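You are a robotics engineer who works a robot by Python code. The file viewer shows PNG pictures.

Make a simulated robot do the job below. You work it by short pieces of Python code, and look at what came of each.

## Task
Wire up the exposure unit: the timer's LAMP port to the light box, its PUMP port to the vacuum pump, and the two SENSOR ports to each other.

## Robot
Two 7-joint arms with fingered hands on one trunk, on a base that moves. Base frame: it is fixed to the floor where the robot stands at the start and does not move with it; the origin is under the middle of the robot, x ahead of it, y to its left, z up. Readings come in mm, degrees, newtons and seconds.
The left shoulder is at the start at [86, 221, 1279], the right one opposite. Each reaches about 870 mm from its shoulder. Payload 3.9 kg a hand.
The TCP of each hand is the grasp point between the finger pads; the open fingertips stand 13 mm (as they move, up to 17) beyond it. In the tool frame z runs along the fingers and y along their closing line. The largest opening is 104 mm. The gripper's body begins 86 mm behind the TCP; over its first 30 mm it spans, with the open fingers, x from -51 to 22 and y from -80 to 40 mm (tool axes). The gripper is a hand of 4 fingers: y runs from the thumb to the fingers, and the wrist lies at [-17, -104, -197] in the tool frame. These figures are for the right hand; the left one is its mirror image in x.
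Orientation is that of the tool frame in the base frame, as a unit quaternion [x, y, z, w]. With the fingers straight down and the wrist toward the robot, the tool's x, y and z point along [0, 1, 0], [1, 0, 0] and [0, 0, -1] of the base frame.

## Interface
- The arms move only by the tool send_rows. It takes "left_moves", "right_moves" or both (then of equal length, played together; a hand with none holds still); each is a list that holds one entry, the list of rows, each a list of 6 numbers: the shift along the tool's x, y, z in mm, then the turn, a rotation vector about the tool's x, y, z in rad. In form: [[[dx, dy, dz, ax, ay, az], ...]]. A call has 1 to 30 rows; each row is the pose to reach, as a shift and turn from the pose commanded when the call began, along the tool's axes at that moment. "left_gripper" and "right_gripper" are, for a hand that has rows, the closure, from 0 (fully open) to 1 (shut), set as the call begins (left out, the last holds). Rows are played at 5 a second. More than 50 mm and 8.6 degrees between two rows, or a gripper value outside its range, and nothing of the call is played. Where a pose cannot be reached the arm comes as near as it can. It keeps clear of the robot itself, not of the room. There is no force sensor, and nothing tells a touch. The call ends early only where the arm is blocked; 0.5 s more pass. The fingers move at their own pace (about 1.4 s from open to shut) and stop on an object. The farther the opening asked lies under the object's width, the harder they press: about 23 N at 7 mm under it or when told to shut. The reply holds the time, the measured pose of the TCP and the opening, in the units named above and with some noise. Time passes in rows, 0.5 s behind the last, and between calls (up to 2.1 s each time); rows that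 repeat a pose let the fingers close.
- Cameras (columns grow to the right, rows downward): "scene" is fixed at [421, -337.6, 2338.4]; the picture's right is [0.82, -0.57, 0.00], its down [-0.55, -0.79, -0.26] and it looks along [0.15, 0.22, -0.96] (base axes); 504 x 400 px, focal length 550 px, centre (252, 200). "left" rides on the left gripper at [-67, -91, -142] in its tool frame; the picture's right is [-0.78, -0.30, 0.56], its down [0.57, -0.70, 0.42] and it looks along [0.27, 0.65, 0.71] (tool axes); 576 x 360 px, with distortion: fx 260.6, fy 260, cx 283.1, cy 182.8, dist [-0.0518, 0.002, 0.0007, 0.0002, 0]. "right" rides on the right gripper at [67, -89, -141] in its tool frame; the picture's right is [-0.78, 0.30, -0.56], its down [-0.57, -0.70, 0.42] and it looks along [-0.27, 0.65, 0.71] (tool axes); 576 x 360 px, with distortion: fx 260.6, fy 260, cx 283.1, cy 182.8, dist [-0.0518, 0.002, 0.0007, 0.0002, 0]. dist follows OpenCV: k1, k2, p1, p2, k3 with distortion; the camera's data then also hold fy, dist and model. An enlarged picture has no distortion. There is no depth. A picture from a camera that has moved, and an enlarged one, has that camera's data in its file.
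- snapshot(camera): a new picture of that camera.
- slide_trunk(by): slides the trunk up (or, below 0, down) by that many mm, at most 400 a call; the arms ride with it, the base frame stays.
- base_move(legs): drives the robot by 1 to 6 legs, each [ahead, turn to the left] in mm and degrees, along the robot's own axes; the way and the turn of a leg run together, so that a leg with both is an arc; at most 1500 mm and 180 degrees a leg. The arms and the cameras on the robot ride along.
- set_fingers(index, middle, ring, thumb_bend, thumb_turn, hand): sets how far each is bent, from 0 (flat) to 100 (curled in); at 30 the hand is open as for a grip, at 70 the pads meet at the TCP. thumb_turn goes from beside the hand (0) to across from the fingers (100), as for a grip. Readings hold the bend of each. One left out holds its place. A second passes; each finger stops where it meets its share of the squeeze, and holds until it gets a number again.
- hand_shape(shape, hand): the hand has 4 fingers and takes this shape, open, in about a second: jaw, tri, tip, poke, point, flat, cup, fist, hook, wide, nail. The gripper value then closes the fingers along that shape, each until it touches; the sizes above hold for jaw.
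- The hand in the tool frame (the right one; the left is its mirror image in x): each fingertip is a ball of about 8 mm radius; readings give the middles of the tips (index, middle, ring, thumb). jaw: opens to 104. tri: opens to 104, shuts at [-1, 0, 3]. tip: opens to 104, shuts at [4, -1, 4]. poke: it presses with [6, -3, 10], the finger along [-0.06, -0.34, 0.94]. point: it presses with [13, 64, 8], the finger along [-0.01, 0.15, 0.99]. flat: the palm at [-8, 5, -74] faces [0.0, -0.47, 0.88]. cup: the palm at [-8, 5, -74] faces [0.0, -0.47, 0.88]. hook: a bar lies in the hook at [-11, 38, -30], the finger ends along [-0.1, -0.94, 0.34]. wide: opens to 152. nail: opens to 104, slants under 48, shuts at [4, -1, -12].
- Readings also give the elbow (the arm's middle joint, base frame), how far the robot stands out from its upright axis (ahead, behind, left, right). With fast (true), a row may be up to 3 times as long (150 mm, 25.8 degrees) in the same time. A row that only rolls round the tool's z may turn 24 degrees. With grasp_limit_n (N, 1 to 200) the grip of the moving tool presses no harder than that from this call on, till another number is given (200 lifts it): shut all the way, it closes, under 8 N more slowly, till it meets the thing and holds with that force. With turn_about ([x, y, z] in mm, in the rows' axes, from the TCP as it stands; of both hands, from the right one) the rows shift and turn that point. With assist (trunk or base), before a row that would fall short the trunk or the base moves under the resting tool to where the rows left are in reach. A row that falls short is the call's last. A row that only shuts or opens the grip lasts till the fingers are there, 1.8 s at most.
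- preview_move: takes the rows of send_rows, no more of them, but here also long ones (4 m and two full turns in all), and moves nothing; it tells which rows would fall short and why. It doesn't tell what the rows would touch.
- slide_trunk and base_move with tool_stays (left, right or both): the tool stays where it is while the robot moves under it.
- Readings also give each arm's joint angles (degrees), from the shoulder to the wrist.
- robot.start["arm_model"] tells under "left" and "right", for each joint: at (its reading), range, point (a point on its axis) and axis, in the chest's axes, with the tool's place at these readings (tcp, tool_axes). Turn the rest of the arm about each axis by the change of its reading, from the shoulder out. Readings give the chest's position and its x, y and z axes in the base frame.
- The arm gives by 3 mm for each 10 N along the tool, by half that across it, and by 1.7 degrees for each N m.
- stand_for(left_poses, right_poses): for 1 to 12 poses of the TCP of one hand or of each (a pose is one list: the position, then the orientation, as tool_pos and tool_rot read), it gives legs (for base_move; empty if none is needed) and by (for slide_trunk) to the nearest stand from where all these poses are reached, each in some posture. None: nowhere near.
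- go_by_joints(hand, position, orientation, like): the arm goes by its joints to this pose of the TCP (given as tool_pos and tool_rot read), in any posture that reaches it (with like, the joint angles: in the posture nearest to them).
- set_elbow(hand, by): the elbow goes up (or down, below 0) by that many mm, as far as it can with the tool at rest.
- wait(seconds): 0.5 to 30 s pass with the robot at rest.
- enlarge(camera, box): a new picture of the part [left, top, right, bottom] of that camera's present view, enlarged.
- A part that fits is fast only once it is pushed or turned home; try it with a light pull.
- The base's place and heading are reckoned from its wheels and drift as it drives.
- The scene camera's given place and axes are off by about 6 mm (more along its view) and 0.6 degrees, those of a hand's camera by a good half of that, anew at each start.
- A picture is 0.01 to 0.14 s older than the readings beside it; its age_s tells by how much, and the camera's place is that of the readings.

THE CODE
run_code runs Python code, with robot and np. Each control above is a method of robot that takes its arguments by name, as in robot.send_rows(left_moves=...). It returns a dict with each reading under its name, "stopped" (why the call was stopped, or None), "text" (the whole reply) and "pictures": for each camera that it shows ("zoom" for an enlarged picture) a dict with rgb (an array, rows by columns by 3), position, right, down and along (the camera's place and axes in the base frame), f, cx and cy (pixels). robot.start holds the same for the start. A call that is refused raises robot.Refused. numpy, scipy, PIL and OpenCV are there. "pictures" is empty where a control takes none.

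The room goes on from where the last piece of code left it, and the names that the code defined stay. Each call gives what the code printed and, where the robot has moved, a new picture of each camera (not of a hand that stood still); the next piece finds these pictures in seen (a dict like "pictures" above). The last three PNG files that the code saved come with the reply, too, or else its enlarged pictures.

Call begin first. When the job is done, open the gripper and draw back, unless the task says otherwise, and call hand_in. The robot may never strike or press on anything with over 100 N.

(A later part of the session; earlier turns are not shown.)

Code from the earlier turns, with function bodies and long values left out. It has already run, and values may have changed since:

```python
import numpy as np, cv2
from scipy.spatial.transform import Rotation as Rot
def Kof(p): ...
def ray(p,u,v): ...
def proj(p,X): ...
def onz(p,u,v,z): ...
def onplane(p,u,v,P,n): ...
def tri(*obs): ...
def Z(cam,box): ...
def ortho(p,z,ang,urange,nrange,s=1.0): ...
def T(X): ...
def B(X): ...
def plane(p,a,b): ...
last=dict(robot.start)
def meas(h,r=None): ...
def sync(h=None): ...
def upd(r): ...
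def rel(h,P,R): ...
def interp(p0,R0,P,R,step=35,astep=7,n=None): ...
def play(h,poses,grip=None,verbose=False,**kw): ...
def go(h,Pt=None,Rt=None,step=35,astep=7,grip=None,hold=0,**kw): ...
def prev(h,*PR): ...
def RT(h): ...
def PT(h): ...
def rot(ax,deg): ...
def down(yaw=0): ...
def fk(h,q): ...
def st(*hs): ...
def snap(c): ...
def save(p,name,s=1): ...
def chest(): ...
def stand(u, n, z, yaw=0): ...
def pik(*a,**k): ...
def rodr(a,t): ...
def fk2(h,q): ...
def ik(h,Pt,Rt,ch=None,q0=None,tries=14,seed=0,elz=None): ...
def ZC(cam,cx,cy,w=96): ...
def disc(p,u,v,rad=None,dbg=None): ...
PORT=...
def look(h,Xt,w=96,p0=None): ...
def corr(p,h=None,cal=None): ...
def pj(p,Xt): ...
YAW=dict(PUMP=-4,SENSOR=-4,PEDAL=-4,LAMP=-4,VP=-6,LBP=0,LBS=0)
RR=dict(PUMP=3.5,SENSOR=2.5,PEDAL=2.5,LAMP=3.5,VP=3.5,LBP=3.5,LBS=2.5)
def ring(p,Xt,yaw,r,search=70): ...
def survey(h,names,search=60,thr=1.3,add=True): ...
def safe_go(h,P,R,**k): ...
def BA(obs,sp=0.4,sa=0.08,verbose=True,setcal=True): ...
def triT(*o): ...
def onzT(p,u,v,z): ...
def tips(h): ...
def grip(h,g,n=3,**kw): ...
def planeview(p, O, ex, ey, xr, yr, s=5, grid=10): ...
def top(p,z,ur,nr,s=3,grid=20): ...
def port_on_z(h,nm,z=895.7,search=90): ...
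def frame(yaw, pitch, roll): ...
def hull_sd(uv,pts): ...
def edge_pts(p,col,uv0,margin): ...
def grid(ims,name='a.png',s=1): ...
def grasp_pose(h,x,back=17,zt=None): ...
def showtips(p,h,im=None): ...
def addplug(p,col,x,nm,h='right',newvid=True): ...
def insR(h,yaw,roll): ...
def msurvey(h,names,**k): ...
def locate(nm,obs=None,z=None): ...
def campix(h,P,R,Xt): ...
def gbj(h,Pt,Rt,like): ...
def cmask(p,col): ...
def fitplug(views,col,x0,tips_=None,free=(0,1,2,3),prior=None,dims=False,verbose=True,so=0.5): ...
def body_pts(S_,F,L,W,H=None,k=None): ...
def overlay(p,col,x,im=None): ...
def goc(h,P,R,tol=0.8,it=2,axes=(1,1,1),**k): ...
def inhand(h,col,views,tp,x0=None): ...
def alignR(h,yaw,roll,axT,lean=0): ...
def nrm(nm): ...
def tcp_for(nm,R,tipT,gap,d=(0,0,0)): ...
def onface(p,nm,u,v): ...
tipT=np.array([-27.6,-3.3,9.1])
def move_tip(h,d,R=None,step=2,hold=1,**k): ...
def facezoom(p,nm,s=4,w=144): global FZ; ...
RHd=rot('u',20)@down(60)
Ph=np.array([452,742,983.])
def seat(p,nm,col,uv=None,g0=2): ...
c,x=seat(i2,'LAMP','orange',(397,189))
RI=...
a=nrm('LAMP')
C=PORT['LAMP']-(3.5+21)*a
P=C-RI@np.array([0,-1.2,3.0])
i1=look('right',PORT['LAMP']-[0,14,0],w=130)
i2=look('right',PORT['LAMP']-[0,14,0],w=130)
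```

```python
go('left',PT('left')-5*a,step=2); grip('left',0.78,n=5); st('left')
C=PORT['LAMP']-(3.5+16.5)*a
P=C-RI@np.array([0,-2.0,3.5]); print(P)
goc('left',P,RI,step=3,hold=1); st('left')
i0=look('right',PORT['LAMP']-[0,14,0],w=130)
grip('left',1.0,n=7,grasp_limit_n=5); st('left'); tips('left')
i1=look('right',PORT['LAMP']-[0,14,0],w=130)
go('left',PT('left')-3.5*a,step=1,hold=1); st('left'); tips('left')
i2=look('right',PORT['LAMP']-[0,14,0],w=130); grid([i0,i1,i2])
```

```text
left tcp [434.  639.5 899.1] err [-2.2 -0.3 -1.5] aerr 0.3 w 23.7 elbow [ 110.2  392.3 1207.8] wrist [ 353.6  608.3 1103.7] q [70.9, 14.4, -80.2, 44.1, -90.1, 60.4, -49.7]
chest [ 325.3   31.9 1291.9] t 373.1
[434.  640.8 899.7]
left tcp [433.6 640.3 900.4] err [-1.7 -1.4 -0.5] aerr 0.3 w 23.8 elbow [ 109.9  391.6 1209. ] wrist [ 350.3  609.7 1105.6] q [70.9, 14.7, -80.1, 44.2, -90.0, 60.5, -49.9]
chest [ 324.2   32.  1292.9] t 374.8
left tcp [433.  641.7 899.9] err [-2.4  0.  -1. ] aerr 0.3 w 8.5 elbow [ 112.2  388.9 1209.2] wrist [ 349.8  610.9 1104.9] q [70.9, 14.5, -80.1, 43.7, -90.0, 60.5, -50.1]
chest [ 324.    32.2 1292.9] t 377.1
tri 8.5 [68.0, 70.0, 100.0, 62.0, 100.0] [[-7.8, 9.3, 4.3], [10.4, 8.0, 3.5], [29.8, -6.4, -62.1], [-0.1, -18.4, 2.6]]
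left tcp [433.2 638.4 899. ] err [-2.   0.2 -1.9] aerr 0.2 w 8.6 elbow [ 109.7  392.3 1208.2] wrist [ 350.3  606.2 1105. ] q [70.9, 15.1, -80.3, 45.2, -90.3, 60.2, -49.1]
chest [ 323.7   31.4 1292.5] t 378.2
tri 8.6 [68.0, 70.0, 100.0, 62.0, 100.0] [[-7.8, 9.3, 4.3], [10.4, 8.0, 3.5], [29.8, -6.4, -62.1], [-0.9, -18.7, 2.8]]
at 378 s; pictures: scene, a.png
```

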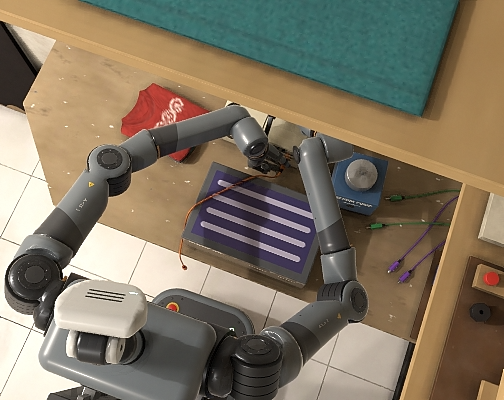

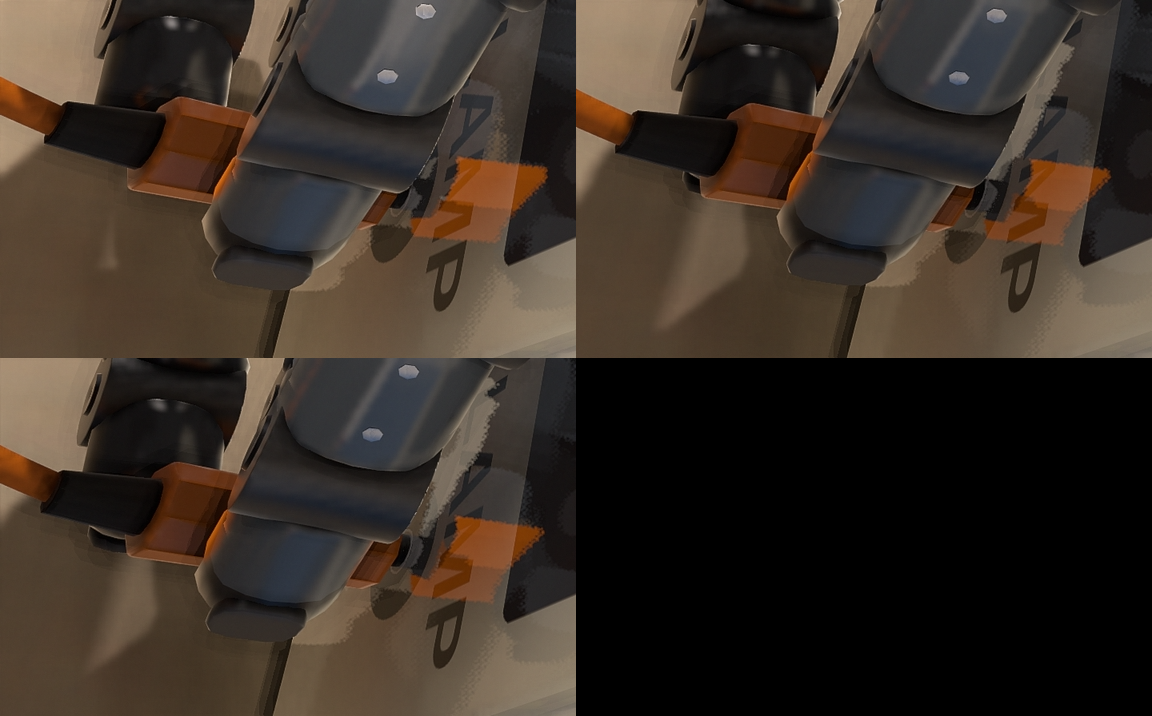

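```python
grip('left',0.8,n=4,grasp_limit_n=200)
go('left',PT('left')+2.5*a-2.5*RI[:,1],step=2,hold=1); st('left')
grip('left',1.0,n=5,grasp_limit_n=200); st('left'); tips('left')
ims=[look('right',PORT['LAMP']-[0,14,0],w=130)]
go('right',Ph+[0,0,-4],RHd,step=2)
for k in range(3):
    go('left',PT('left')+3.5*a,step=1.2,hold=1); st('left'); tips('left')
    ims.append(look('right',PORT['LAMP']-[0,14,0],w=130))
grid(ims)
```

```text
left tcp [434.7 640.4 900.6] err [-2.2 -0.2 -2.2] aerr 0.1 w 21.1 elbow [ 111.1  392.6 1209. ] wrist [ 352.3  607.7 1106.8] q [71.1, 14.6, -80.2, 44.3, -90.1, 60.6, -49.6]
chest [ 324.4   30.8 1293. ] t 380.8
left tcp [435.  640.3 900.8] err [-1.9 -0.3 -2. ] aerr 0.2 w 8.2 elbow [ 111.1  392.6 1209. ] wrist [ 352.4  607.6 1106.9] q [71.1, 14.6, -80.2, 44.3, -90.1, 60.5, -49.6]
chest [ 324.5   30.7 1293. ] t 382.6
tri 8.2 [68.0, 69.0, 100.0, 65.0, 100.0] [[-8.2, 10.8, 3.0], [11.3, 11.2, 3.5], [30.0, -7.1, -62.7], [-0.1, -13.7, 3.4]]
left tcp [434.6 640.2 901.2] err [-2.4 -3.9 -1.6] aerr 0.3 w 8.2 elbow [ 115.6  389.6 1210. ] wrist [ 353.2  610.  1106.6] q [71.1, 14.0, -80.0, 43.2, -89.8, 60.8, -50.4]
chest [ 324.5   30.7 1292.6] t 384.3
tri 8.2 [68.0, 69.0, 100.0, 65.0, 100.0] [[-8.2, 10.8, 3.0], [11.3, 11.2, 3.5], [30.2, -5.3, -64.0], [-0.3, -13.8, 2.3]]
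left tcp [434.8 642.6 901. ] err [-2.3 -5.  -1.8] aerr 0.4 w 8.2 elbow [ 121.   391.2 1208.8] wrist [ 353.3  613.2 1106.7] q [71.2, 13.3, -79.8, 41.7, -89.5, 61.0, -51.3]
chest [ 324.3   30.5 1292.6] t 385.3
tri 8.2 [68.0, 68.0, 100.0, 65.0, 100.0] [[-8.2, 10.8, 3.0], [11.3, 11.2, 3.5], [30.2, -5.3, -64.0], [0.7, -14.5, 2.8]]
left tcp [435.3 644.  900.7] err [-2.  -7.1 -2.1] aerr 0.3 w 8.8 elbow [ 122.8  391.5 1207.7] wrist [ 352.7  614.7 1105.9] q [71.2, 12.9, -79.8, 40.9, -89.4, 61.0, -51.6]
chest [ 323.4   30.7 1292.5] t 386.4
tri 8.8 [68.0, 69.0, 100.0, 65.0, 100.0] [[-8.2, 10.8, 3.0], [11.3, 11.2, 3.5], [29.4, -3.4, -63.4], [-0.2, -14.3, 2.4]]
at 386 s; pictures: scene, left, a.png
```

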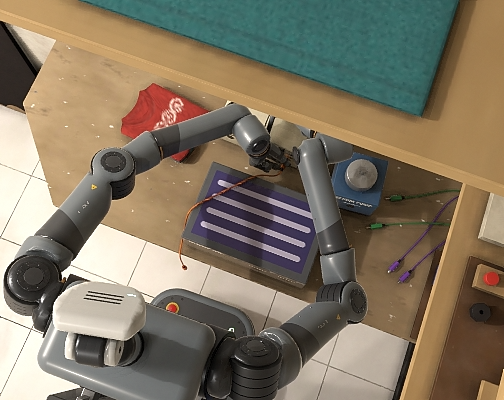

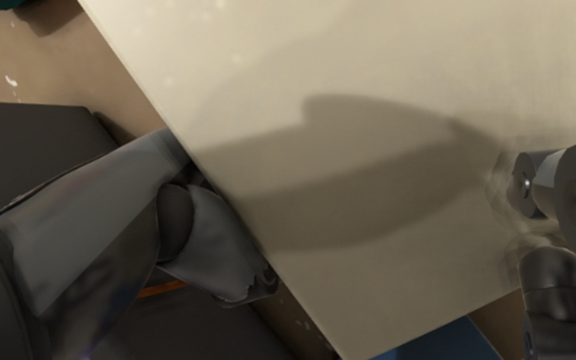

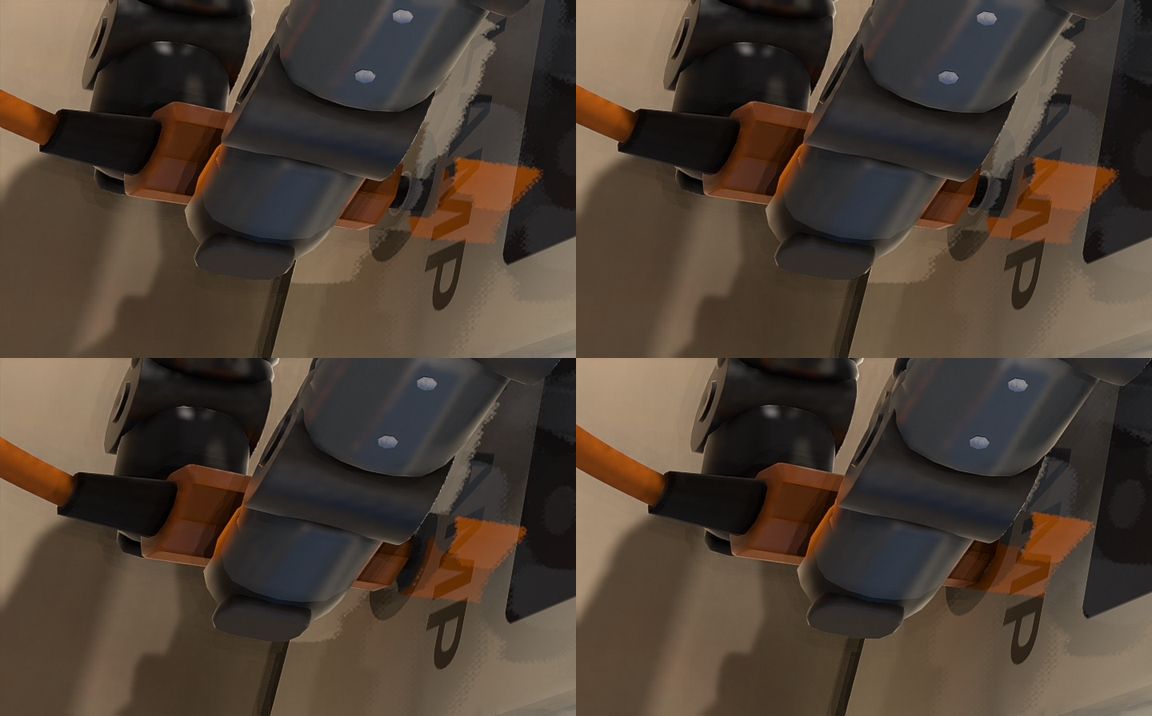

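```python
go('left',PT('left')+2*a,step=1,hold=1); st('left'); i1=look('right',PORT['LAMP']-[0,14,0],w=130)
go('left',PT('left')-7*a,step=2); grip('left',0.74,n=5); st('left')
go('left',PT('left')-25*RT('left')[:,2]-10*a,step=5,hold=1); st('left')
i2=look('right',PORT['LAMP']-[0,14,0],w=130); grid([i1,i2]); save(i2,'b.png',2)
```

```text
left tcp [435.4 644.3 900.8] err [-2.  -8.8 -2. ] aerr 0.4 w 8.7 elbow [ 116.5  393.6 1206.8] wrist [ 353.1  615.3 1107.1] q [71.3, 12.7, -79.7, 40.5, -89.3, 61.1, -51.8]
chest [ 323.4   30.2 1292.5] t 387.1
left tcp [436.2 643.5 901.9] err [-0.9 -2.6 -0.9] aerr 0.2 w 19.1 elbow [ 114.5  390.8 1208.8] wrist [ 355.3  613.3 1107. ] q [71.3, 13.5, -79.9, 42.1, -89.6, 60.7, -50.8]
chest [ 326.2   31.4 1292.1] t 390.5
left tcp [416.7 633.4 917.7] err [-0.9 -1.2 -1.1] aerr 0.2 w 25.3 elbow [  81.8  394.6 1220.3] wrist [ 334.9  603.1 1122.4] q [71.4, 20.7, -80.2, 52.6, -90.3, 61.4, -47.0]
chest [ 326.3   32.1 1292.1] t 392.9
at 393 s; pictures: scene, left, a.png, b.png
```

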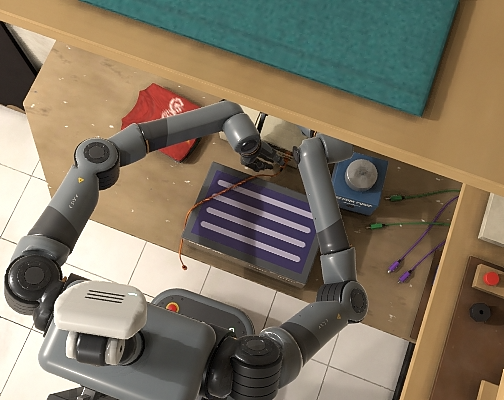

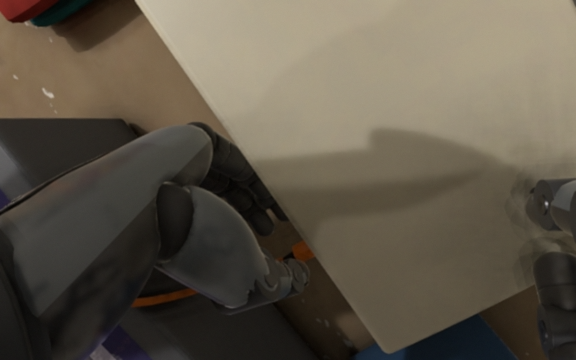

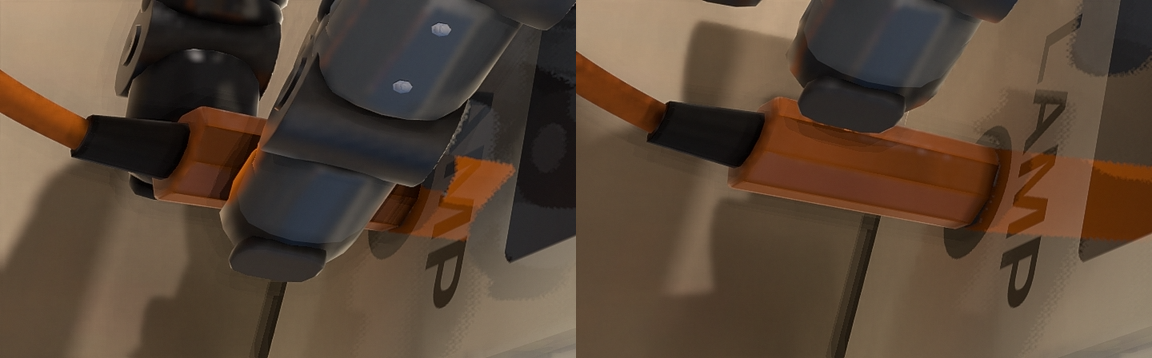

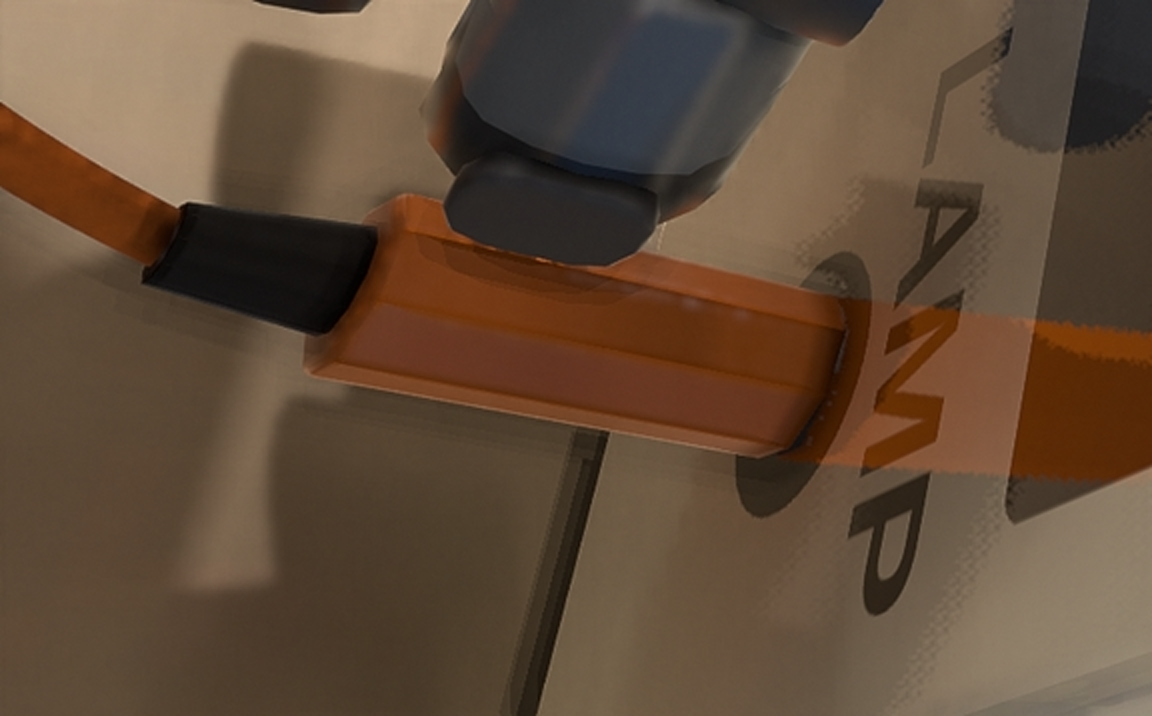

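```python
go('right',Ph+[0,0,10],RHd,step=4); go('right',Ph+[40,-30,80],RHd,step=25)
go('left',PT('left')+[-15,0,50],step=12); go('left',[380,600,1060],step=25); st()
safe_go('right',[640,480,1060],down(80)@rot([1,0,0],-20))
save(ZC('scene',230,215,160),'a.png',1.8)
```

```text
left tcp [ 378.2  599.5 1057.9] err [-1.8 -0.5 -2.1] aerr 0.1 w 25.3 elbow [   3.8  393.3 1292.3] wrist [ 295.4  568.1 1264.2] q [79.4, 39.9, -75.1, 79.5, -86.7, 72.1, -36.1]
right tcp [ 490.8  712.6 1063.2] err [-1.2  0.6  0.2] aerr 0.2 w 11.0 elbow [ 722.2  293.3 1145.4] wrist [ 589.6  610.  1235. ] q [34.7, 46.2, -24.5, 99.9, 63.2, -59.3, -29.0]
chest [ 325.3   34.8 1292.5] t 399.9
right tcp [ 640.5  478.3 1060.5] err [ 0.5 -1.7  0.5] aerr 0.4 w 11.0 elbow [ 798.2  121.3 1150. ] wrist [ 805.1  466.5 1210.9] q [-6.3, 59.0, 18.3, 111.7, 115.9, -85.3, -62.5]
chest [ 325.7   34.4 1293.5] t 401.9
at 402 s; pictures: scene, right, left, a.png
```

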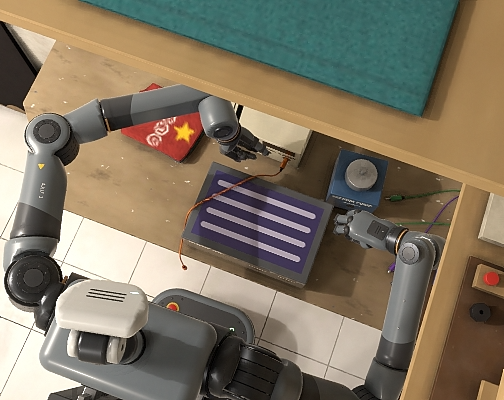

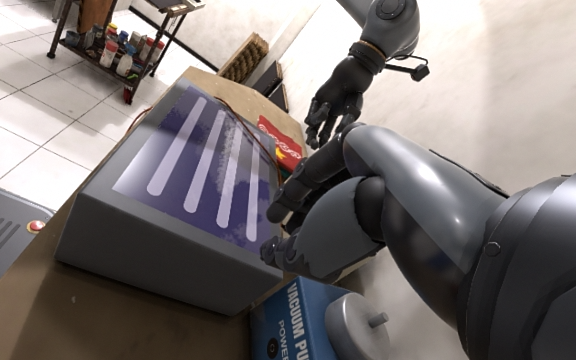

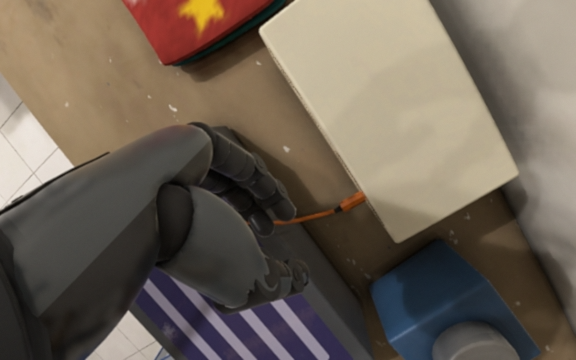

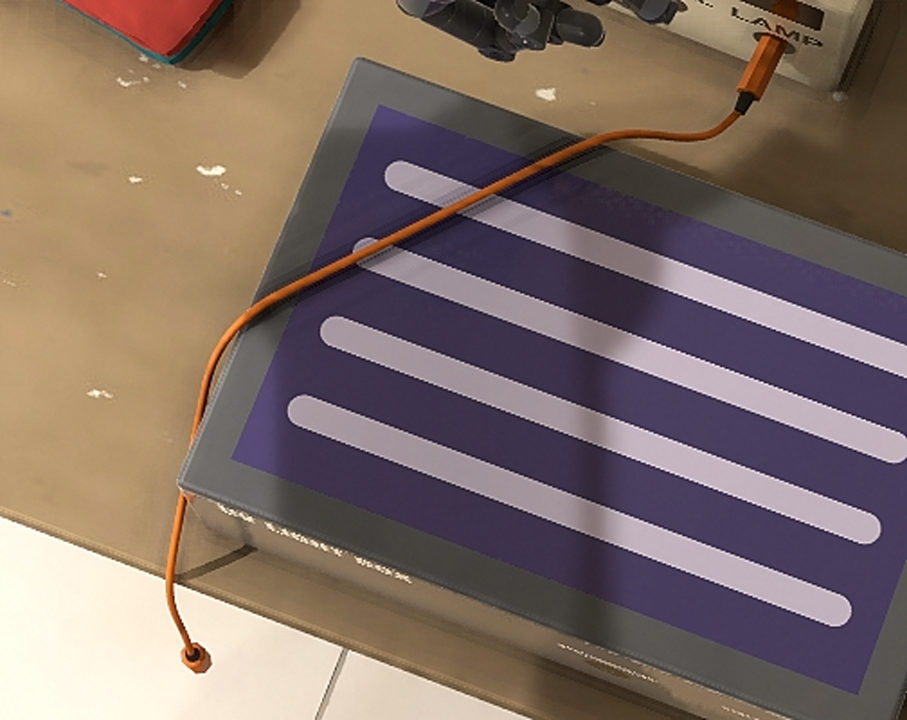

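```python
sB=ZC('scene',184,262,84)
Pq,Rq=[620,330,1020],down(88)@rot([1,0,0],-15)
print(campix('right',Pq,Rq,[245,295,690]))
if safe_go('right',Pq,Rq,hold=1):
    v=look('right',[245,295,740],w=130); save(v,'a.png',1.5)
save(sB,'b.png')
```

```text
(array([207., 178.]), array([ 741.,  259., 1133.]))
right tcp [ 621.6  329.1 1021. ] err [ 1.6 -0.9  1. ] aerr 0.1 w 11.0 elbow [ 775.3   -8.5 1154.2] wrist [ 773.4  339.7 1184. ] q [-35.6, 51.1, 32.1, 134.6, 114.4, -89.2, -70.4]
chest [ 325.    33.3 1292.8] t 403.5
at 403 s; pictures: scene, right, a.png, b.png
```

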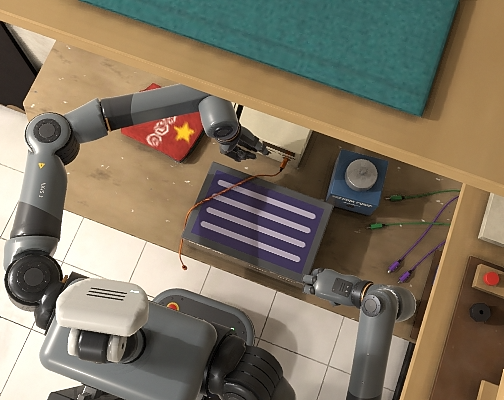

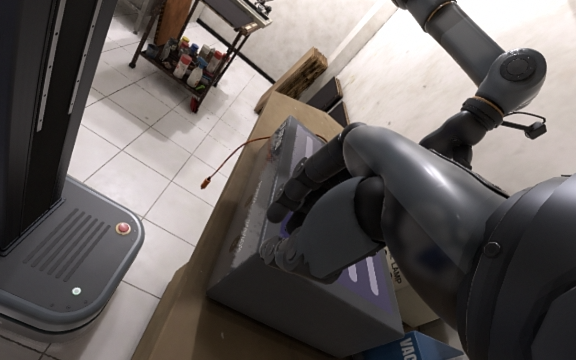

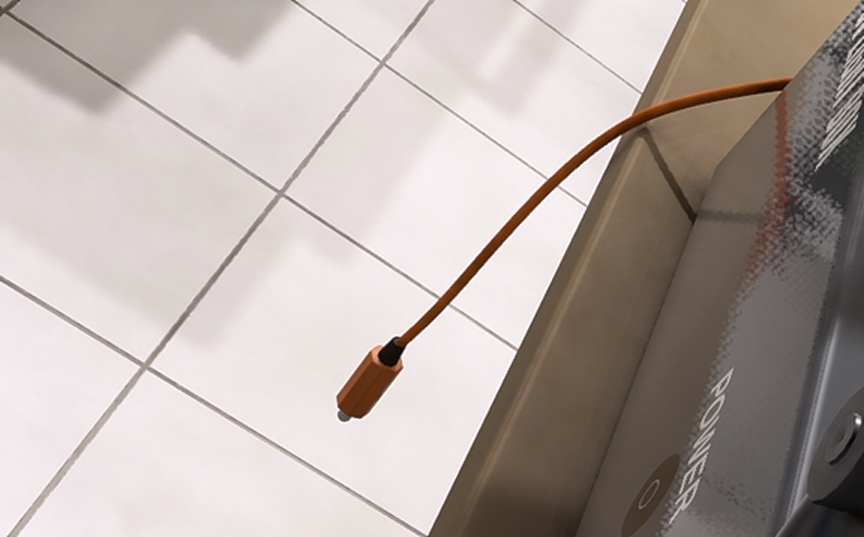

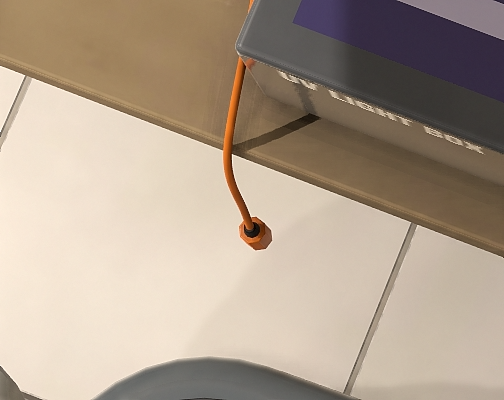

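```python
def scn(p):
    q=dict(p); q['position']=p['position']+B([13,-8,0]); q['corr']=True; return q
Cb,e=triT((v,370/1.5,383/1.5),(scn(sB),256,234)); print(Cb,e)
Bt,e=triT((v,400/1.5,343/1.5),(scn(sB),249,226)); print('boot end',Bt,e)
def hangR(az):
    ez=np.array([np.sin(np.radians(az)),np.cos(np.radians(az)),0]); ex=np.array([0,0,1.]); return np.stack([ex,np.cross(ez,ex),ez],1)
for cz in (1293,1180):
    chs=(B([325,34,cz]),chest()[1])
    for az in (0,25,50):
        print(cz,az); s=ik('left',Cb,hangR(az),ch=chs,tries=12)
        for m,q,e in s[:4]: print('    %.0f'%m,np.round(q),np.round(e))
```

```text
[254.3 300.2 683.2] [0.5 0.5]
boot end [253.6 300.1 707.8] [0.8 0.8]
1293 0
    37 [ -21.   14.  -55.   55.   13.   62. -104.] [  59.    2. 1021.]
    36 [   8.   22. -100.   41. -115.  -79.   75.] [  20.  133. 1016.]
    32 [-24.   9. -45.  51.  -1.  63. -99.] [  82.   -8. 1022.]
    24 [-27.   1. -29.  47. -21.  66. -91.] [ 117.  -14. 1024.]
1293 25
    48 [ -9.  25. -67.  52.   3.  65. -90.] [   4.   56. 1022.]
    40 [-16.  17. -47.  46. -20.  69. -81.] [  38.   32. 1016.]
    36 [  19.   26. -111.   41. -128.  -77.   87.] [   1.  188. 1034.]
    31 [-19.   8. -24.  41. -46.  75. -75.] [  77.   23. 1013.]
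1293 50
    38 [  8.  27. -88.  40.   2.  77. -82.] [  -7.  140. 1026.]
    31 [  0.  21. -60.  33. -26.  81. -74.] [  19.  112. 1014.]
    26 [ -4.  13. -31.  28. -56.  88. -70.] [  48.  101. 1007.]
    24 [  29.   21. -122.   31. -140.  -84.  101.] [  27.  232. 1043.]
1180 0
    46 [   9.   44.  -97.   82. -113.  -69.   58.] [-78. 136. 954.]
    30 [ -36.   29.  -52.   94.   12.   43. -109.] [ -2. -70. 962.]
    26 [ -40.   24.  -47.   92.   -0.   43. -100.] [ 25. -86. 963.]
    22 [-44.  17. -39.  88. -15.  46. -91.] [  59. -100.  965.]
1180 25
    47 [-19.  46. -64.  92.   4.  47. -91.] [-83.  14. 969.]
    40 [  17.   54. -107.  101.   52.   57. -123.] [-115.  163.  995.]
    37 [  26.   49. -108.   83. -127.  -64.   75.] [-96. 209. 994.]
    36 [-30.  34. -45.  87. -22.  51. -74.] [-33. -37. 957.]
1180 50
    58 [  9.  54. -87.  86.   3.  57. -81.] [-116.  134.  989.]
    56 [ -1.  51. -73.  83. -11.  59. -72.] [-106.   98.  975.]
    49 [-14.  41. -50.  78. -35.  66. -58.] [-69.  42. 950.]
    43 [-19.  33. -38.  76. -48.  72. -52.] [-37.  16. 937.]
at 403 s; pictures: none, as the robot has not moved
```

```python
def slerp(R0,R1,t): return R0@Rot.from_rotvec(Rot.from_matrix(R0.T@R1).as_rotvec()*t).as_matrix()
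def simpath(h,wps,n=6):
    q=last[h+'_joint angles']; P0,R0=PT(h),RT(h); c,C=chest()
    for P,R in wps:
        for i in range(1,n+1):
            s=ik(h,P0+(np.array(P)-P0)*i/n,slerp(R0,R,i/n),q0=q,tries=1)
            if not s: print('fail',P,i); return
            q=s[0][1]
        pts=fk2(h,q)[0]; print(np.array(P),'m %.0f'%s[0][0],np.round(q),'elbow',np.round(s[0][2]),'wrist',np.round(T(c+C@pts[5])))
        P0,R0=np.array(P,float),R
W=[([150,450,1050],down(0)),([60,330,980],slerp(down(0),hangR(50),0.45)),([100,225,860],hangR(50)),([212,210,690],hangR(25))]
simpath('left',W); print(prev('left',*W).split('\n')[0])
```

```text
[ 150  450 1050] m 4 [  72.   91.  -75.  140. -125.   63. -104.] elbow [-164.  217. 1361.] wrist [ 133.  346. 1247.]
fail [60, 330, 980] 1
left hand would fall short: row 2, 3 (row 2: joint 4 at its end (1 is at the shoulder); short by 154.0 mm and 66.0 degrees; another posture of the arm reaches the last pose; with assist the robot looks for a place from which the rows are in reach)
at 403 s; pictures: scene
```

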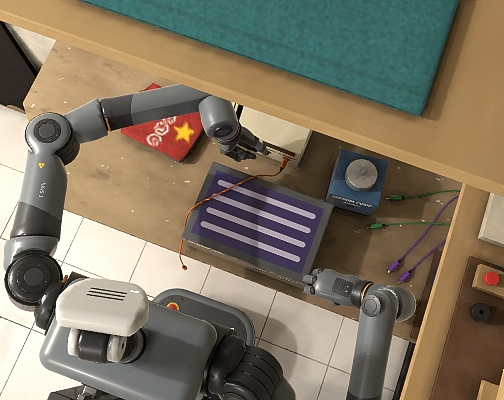

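```python
RL0=insR('left',0,60)
for W in ([([380,400,1040],RL0),([330,250,940],slerp(RL0,hangR(60),0.35)),([270,215,800],slerp(RL0,hangR(50),0.8)),([212,210,690],hangR(25))],
          [([380,400,1040],RL0),([300,260,920],RL0),([250,225,780],slerp(RL0,hangR(50),0.6)),([212,210,690],hangR(35))]):
    simpath('left',W); print(prev('left',*W).split('\n')[0])
```

```text
[ 380  400 1040] m 23 [ 73.  56. -80. 121. -93.  57. -14.] elbow [ -73.  348. 1292.] wrist [ 262.  383. 1229.]
[330 250 940] m 15 [ 21.  68. -69. 129. -93.  43. -24.] elbow [-154.  182. 1177.] wrist [ 162.  276. 1084.]
[270 215 800] m 51 [-11.  55. -67.  93. -34.  49. -78.] elbow [-120.   52. 1108.] wrist [ 53. 201. 850.]
[212 210 690] m 44 [-19.  31. -66.  55.   1.  71. -95.] elbow [ -20.    7. 1043.] wrist [ 34.  76. 707.]
every row is in reach
[ 380  400 1040] m 23 [ 73.  56. -80. 121. -93.  57. -14.] elbow [ -73.  348. 1292.] wrist [ 262.  383. 1229.]
[300 260 920] m 5 [  29.   68.  -71.  139. -128.   56.  -15.] elbow [-150.  210. 1190.] wrist [ 182.  243. 1109.]
[250 225 780] m 51 [ -7.  58. -65.  93. -50.  45. -78.] elbow [-130.   71. 1117.] wrist [ 46. 232. 870.]
[212 210 690] m 41 [-14.  33. -68.  52.  -6.  74. -89.] elbow [ -31.   29. 1042.] wrist [ 14. 109. 707.]
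every row is in reach
at 403 s; pictures: scene
```

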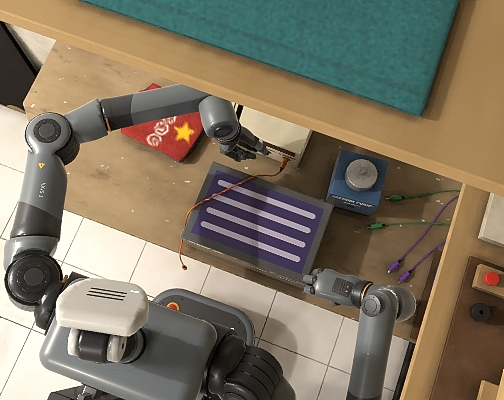

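```python
WH=[([380,400,1045],RL0),([370,290,1010],slerp(RL0,hangR(60),0.15)),([330,245,935],slerp(RL0,hangR(60),0.35)),([270,215,800],slerp(RL0,hangR(50),0.8)),([212,210,690],hangR(25))]
print(prev('left',*WH).split('\n')[0])
for P,R in WH: go('left',P,R,step=30,grip=0.62); st('left')
v1=look('left',Cb,w=130); v2=look('right',Cb); grid([v1,v2])
```

```text
every row is in reach
left tcp [ 377.7  399.9 1044.7] err [-2.3 -0.1 -0.3] aerr 0.3 w 35.9 elbow [ -77.2  344.3 1276.4] wrist [ 261.3  384.1 1234.7] q [69.1, 55.7, -74.7, 121.2, -94.6, 60.8, -14.0]
chest [ 325.1   35.4 1292.6] t 405.4
left tcp [ 367.2  289.1 1010.3] err [-2.8 -0.9  0.3] aerr 0.4 w 35.9 elbow [-110.1  303.7 1242.1] wrist [ 228.   295.1 1187.5] q [56.8, 61.2, -78.4, 135.6, -102.1, 51.5, 0.6]
chest [ 324.7   33.9 1293.6] t 406.6
left tcp [325.9 244.2 935.1] err [-4.1 -0.8  0.1] aerr 0.2 w 35.9 elbow [-153.6  216.6 1207. ] wrist [ 157.5  269.5 1080. ] q [35.7, 70.9, -86.5, 129.7, -89.0, 32.5, -24.3]
chest [ 324.4   33.9 1293.6] t 407.9
left tcp [266.6 214.8 800.6] err [-3.4 -0.2  0.6] aerr 0.3 w 36.0 elbow [-127.5   64.  1110.4] wrist [ 50.3 199.2 849.9] q [-7.7, 57.7, -72.5, 94.6, -28.4, 47.7, -81.2]
chest [ 325.1   33.6 1291. ] t 410.0
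left tcp [208.6 210.1 690.8] err [-3.4  0.1  0.8] aerr 0.2 w 36.0 elbow [ -21.1    4.2 1042.3] wrist [ 30.6  76.1 707. ] q [-19.5, 31.4, -64.6, 54.9, -1.1, 71.7, -93.6]
chest [ 325.4   34.  1291. ] t 411.7
at 412 s; pictures: scene, left, a.png
```

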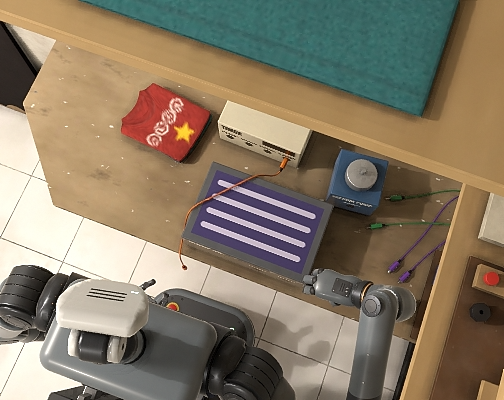

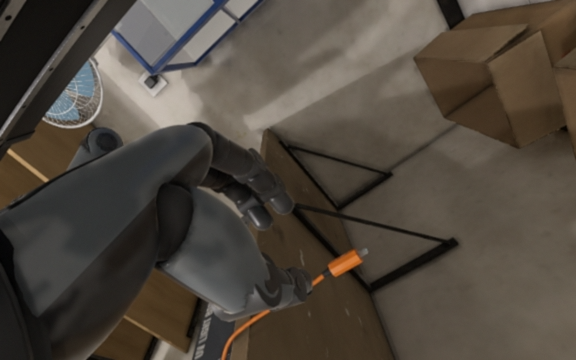

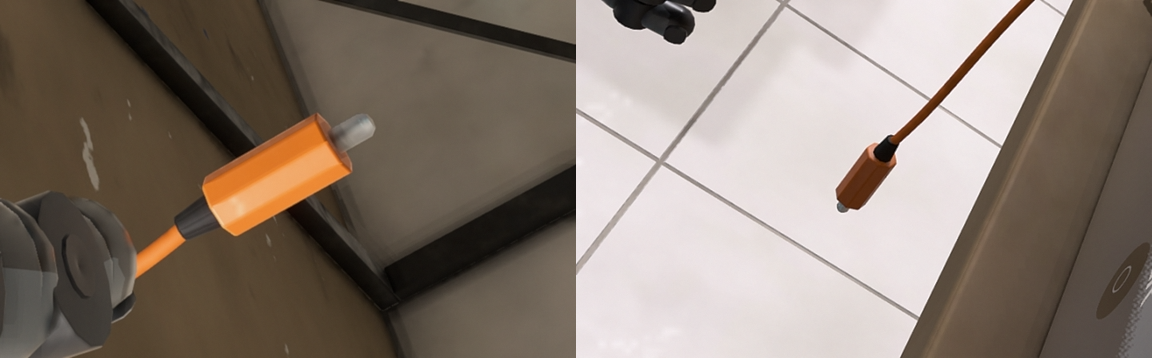

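```python
tp,e=triT((v1,372,124),(v2,840-576,210)); bt,e2=triT((v1,181,228),(v2,894-576,140)); print(tp,e,bt,e2,np.linalg.norm(tp-bt))
ax=(tp-bt)/np.linalg.norm(tp-bt); print(np.round(ax,3).tolist())
ex=-ax; ez=hangR(25)[:,2]; ez=ez-ex*(ez@ex); ez/=np.linalg.norm(ez); Rg=np.stack([ex,np.cross(ez,ex),ez],1)
Cg=tp-(9.2+16.5)*ax
P=Cg-Rg@np.array([0,-0.5,2.5]); print(P)
goc('left',P-25*ez,Rg,step=20,hold=1); st('left')
v1=look('left',Cg,w=130); v2=look('right',Cg); grid([showtips(v1,'left'),showtips(v2,'left')])
```

```text
[254.6 299.9 660.2] [0.7 0.7] [255.1 299.3 709.5] [0.2 0.2] 49.34144224668122
[-0.009, 0.013, -1.0]
[254.3 297.1 685.8]
left tcp [244.3 274.1 684.5] err [-2.8 -0.2 -1.4] aerr 0.3 w 36.0 elbow [  -5.9   35.7 1027.9] wrist [ 65.5 139.4 702.7] q [-13.9, 26.8, -63.6, 53.8, -1.3, 65.9, -90.9]
chest [ 325.2   33.9 1291. ] t 414.0
at 414 s; pictures: scene, left, a.png
```

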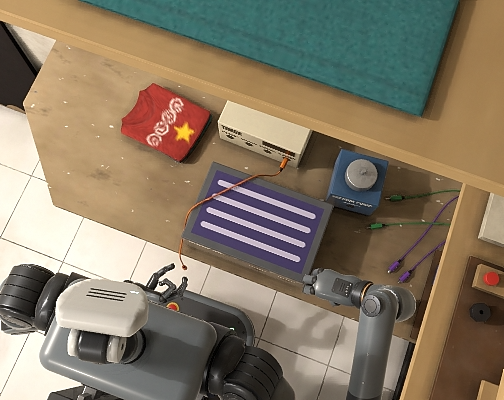

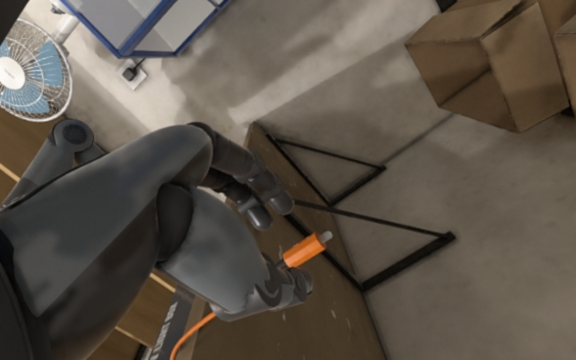

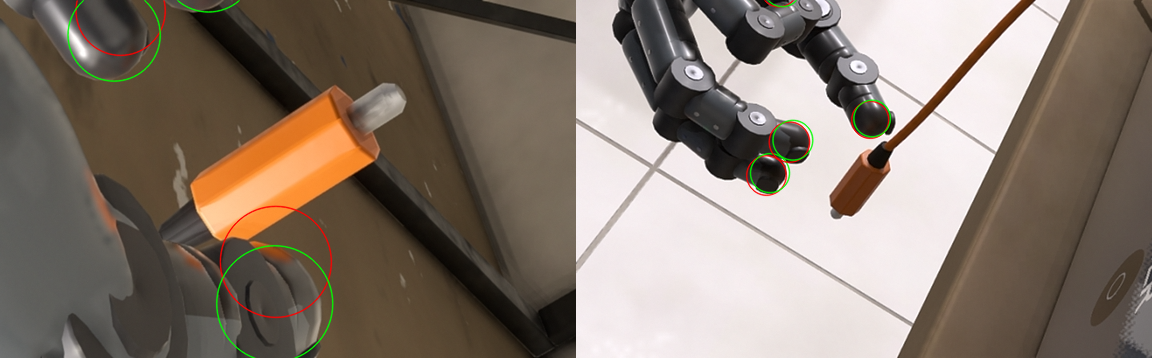

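```python
tp,e=triT((v1,402,96),(v2,834-576,216)); print(tp,e)
Cg=tp-(9.2+17)*ax; P=Cg-Rg@np.array([0,-0.5,2.8]); print(P)
goc('left',P,Rg,step=6,hold=1); st('left')
v0=look('left',Cg,w=110)
grip('left',0.8,n=4,grasp_limit_n=14); grip('left',1.0,n=6); st('left'); tips('left')
v1=look('left',Cg,w=110); v2=look('right',Cg); grid([v0,v1,v2])
```

```text
[257.  299.2 660.8] [1.1 1.1]
[256.5 296.1 687. ]
left tcp [256.4 295.7 686.8] err [-1.7 -1.8 -1.1] aerr 0.3 w 36.0 elbow [   0.1   49.1 1023.5] wrist [ 76.6 163.4 705.3] q [-11.1, 25.9, -65.0, 53.8, 0.8, 64.0, -90.4]
chest [ 324.8   34.9 1293.1] t 415.9
left tcp [256.4 295.7 686.8] err [-1.6 -1.7 -1.1] aerr 0.3 w 9.0 elbow [   0.1   49.1 1023.5] wrist [ 76.6 163.4 705.3] q [-11.1, 25.9, -65.0, 53.8, 0.8, 63.9, -90.4]
chest [ 324.7   34.9 1293.1] t 419.6
tri 9.0 [67.0, 68.0, 100.0, 65.0, 100.0] [[-7.5, 10.8, 4.1], [11.0, 11.0, 4.2], [29.4, -5.8, -62.9], [0.3, -13.7, 2.0]]
at 420 s; pictures: scene, left, a.png
```

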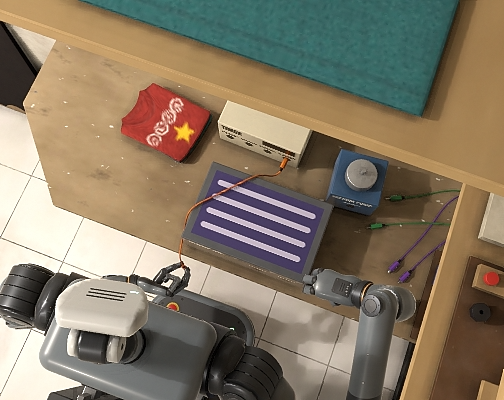

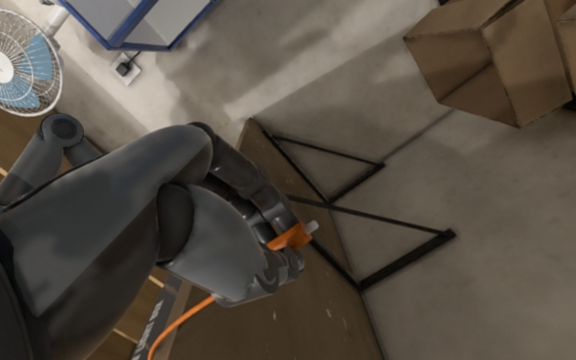

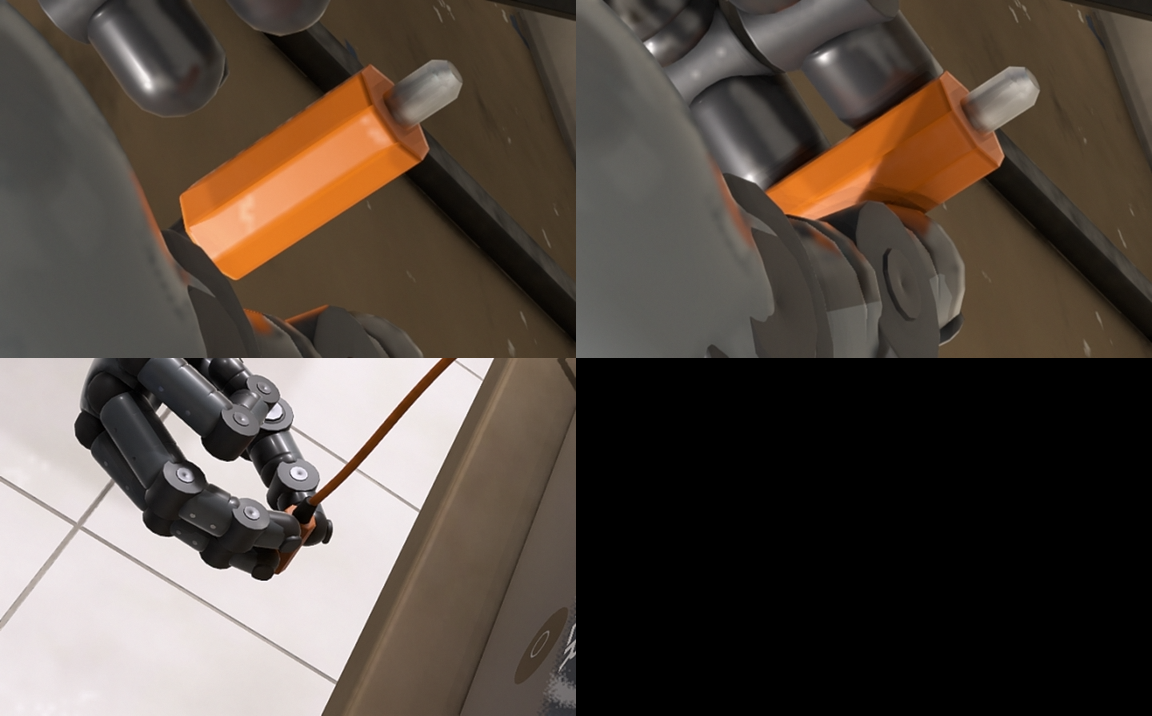

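```python
WU=[([262,245,700],hangR(30)),([272,225,800],WH[3][1]),([325,250,935],WH[2][1]),([345,300,1030],WH[1][1])]
print(prev('left',*WU).split('\n')[0])
for P,R in WU: go('left',P,R,step=22); st('left')
v2=look('right',[320,320,960],w=260); save(v2,'a.png',1.5)
```

```text
every row is in reach
left tcp [258.6 242.9 700.8] err [-3.4 -2.1  0.8] aerr 0.3 w 9.0 elbow [ -22.3   23.5 1038.4] wrist [ 70.5 126.5 719.5] q [-15.5, 30.9, -66.5, 60.6, -3.3, 63.5, -90.6]
chest [ 324.7   34.6 1293.1] t 420.6
left tcp [269.7 224.3 801.2] err [-2.3 -0.7  1.2] aerr 0.4 w 9.0 elbow [-127.5   74.8 1112. ] wrist [ 52.9 211.8 853.2] q [-5.3, 57.7, -73.9, 94.7, -27.3, 46.8, -80.9]
chest [ 324.7   35.2 1292.6] t 422.5
left tcp [322.5 249.7 937. ] err [-2.5 -0.3  2. ] aerr 0.2 w 9.0 elbow [-153.   232.9 1221.1] wrist [ 155.3  275.2 1079.5] q [41.1, 71.5, -91.7, 129.3, -85.5, 30.1, -26.1]
chest [ 325.1   34.  1292.3] t 424.5
left tcp [ 340.7  298.5 1029.4] err [-4.3 -1.5 -0.6] aerr 0.3 w 9.0 elbow [-129.7  290.1 1288.1] wrist [ 203.3  305.2 1205.9] q [64.8, 70.1, -83.8, 138.1, -92.8, 46.4, -6.3]
chest [ 325.2   34.7 1292.3] t 426.0
at 426 s; pictures: scene, left, a.png
```

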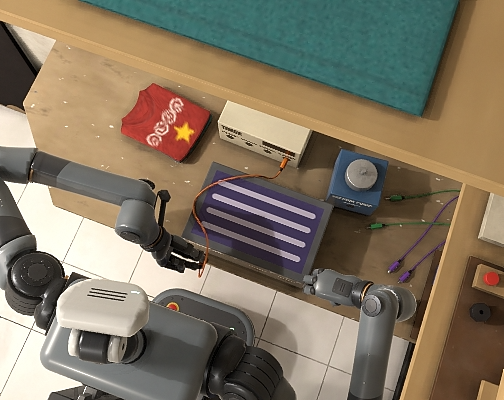

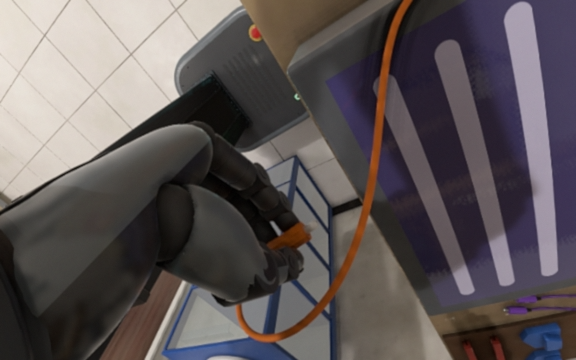

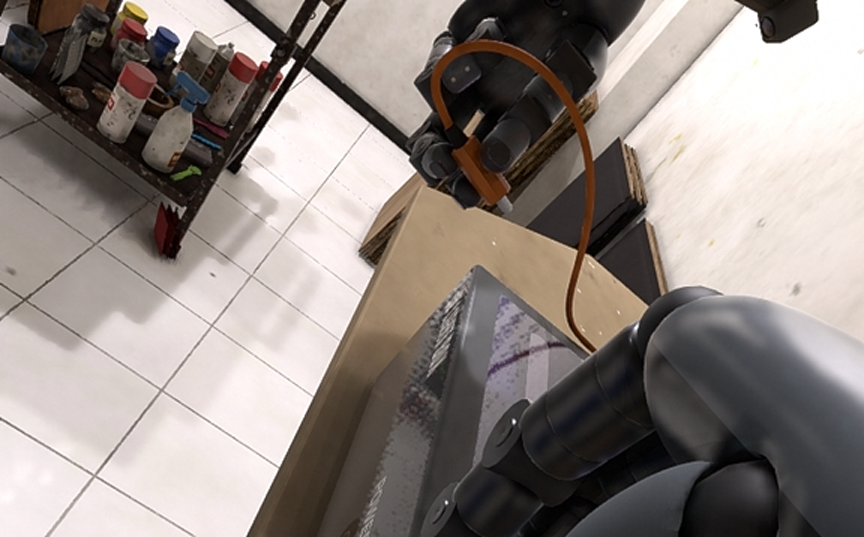

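```python
go('right',[700,335,1000],down(72)); go('right',[700,335,930],down(72),hold=1); st('right')
msurvey('right',['LBP','LBS'],search=30,thr=2.5)
RI=insR('left',0,50)
W=[([440,295,1020],RI),([468,285,960],RI),([469,290,902],RI)]
print(prev('left',*W).split('\n')[0])
for P,R in W: go('left',P,R,step=22); st('left')
v1=look('left',PT('left')+[0,20,0],w=110); v2=look('right',PT('left')+[0,25,0]); grid([v1,v2])
```

```text
right tcp [700.1 335.8 929.9] err [ 0.1  0.8 -0.1] aerr 0.1 w 11.0 elbow [ 771.2  -32.4 1163.3] wrist [ 804.9  318.1 1127.5] q [-40.9, 51.1, 25.1, 128.7, 92.7, -77.5, -68.4]
chest [ 324.4   33.1 1291.8] t 428.1
right ['LBP d(0.4,-0.2) s3.6 r3.50', 'LBS d(1.8,7.8) s4.2 r2.50']
every row is in reach
left tcp [ 439.1  295.5 1018.1] err [-0.9  0.5 -1.9] aerr 0.2 w 8.8 elbow [  37.9  406.2 1285.2] wrist [ 355.4  276.8 1225.6] q [81.5, 32.1, -83.6, 123.2, -103.8, 69.2, 17.1]
chest [ 324.5   33.3 1291.8] t 430.2
left tcp [466.8 284.8 957.6] err [-1.2 -0.2 -2.4] aerr 0.2 w 8.2 elbow [  79.7  401.  1247.1] wrist [ 382.8  265.7 1165.7] q [77.7, 23.0, -89.6, 115.7, -111.8, 66.1, 19.7]
chest [ 324.8   33.2 1291.8] t 431.8
left tcp [466.4 289.2 901.8] err [-2.6 -0.8 -0.2] aerr 0.2 w 8.2 elbow [  83.2  394.  1216.6] wrist [ 382.7  270.5 1107.7] q [73.1, 20.6, -95.1, 109.7, -117.3, 61.3, 17.9]
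chest [ 324.7   33.4 1291.8] t 432.9
at 433 s; pictures: scene, right, left, a.png
```

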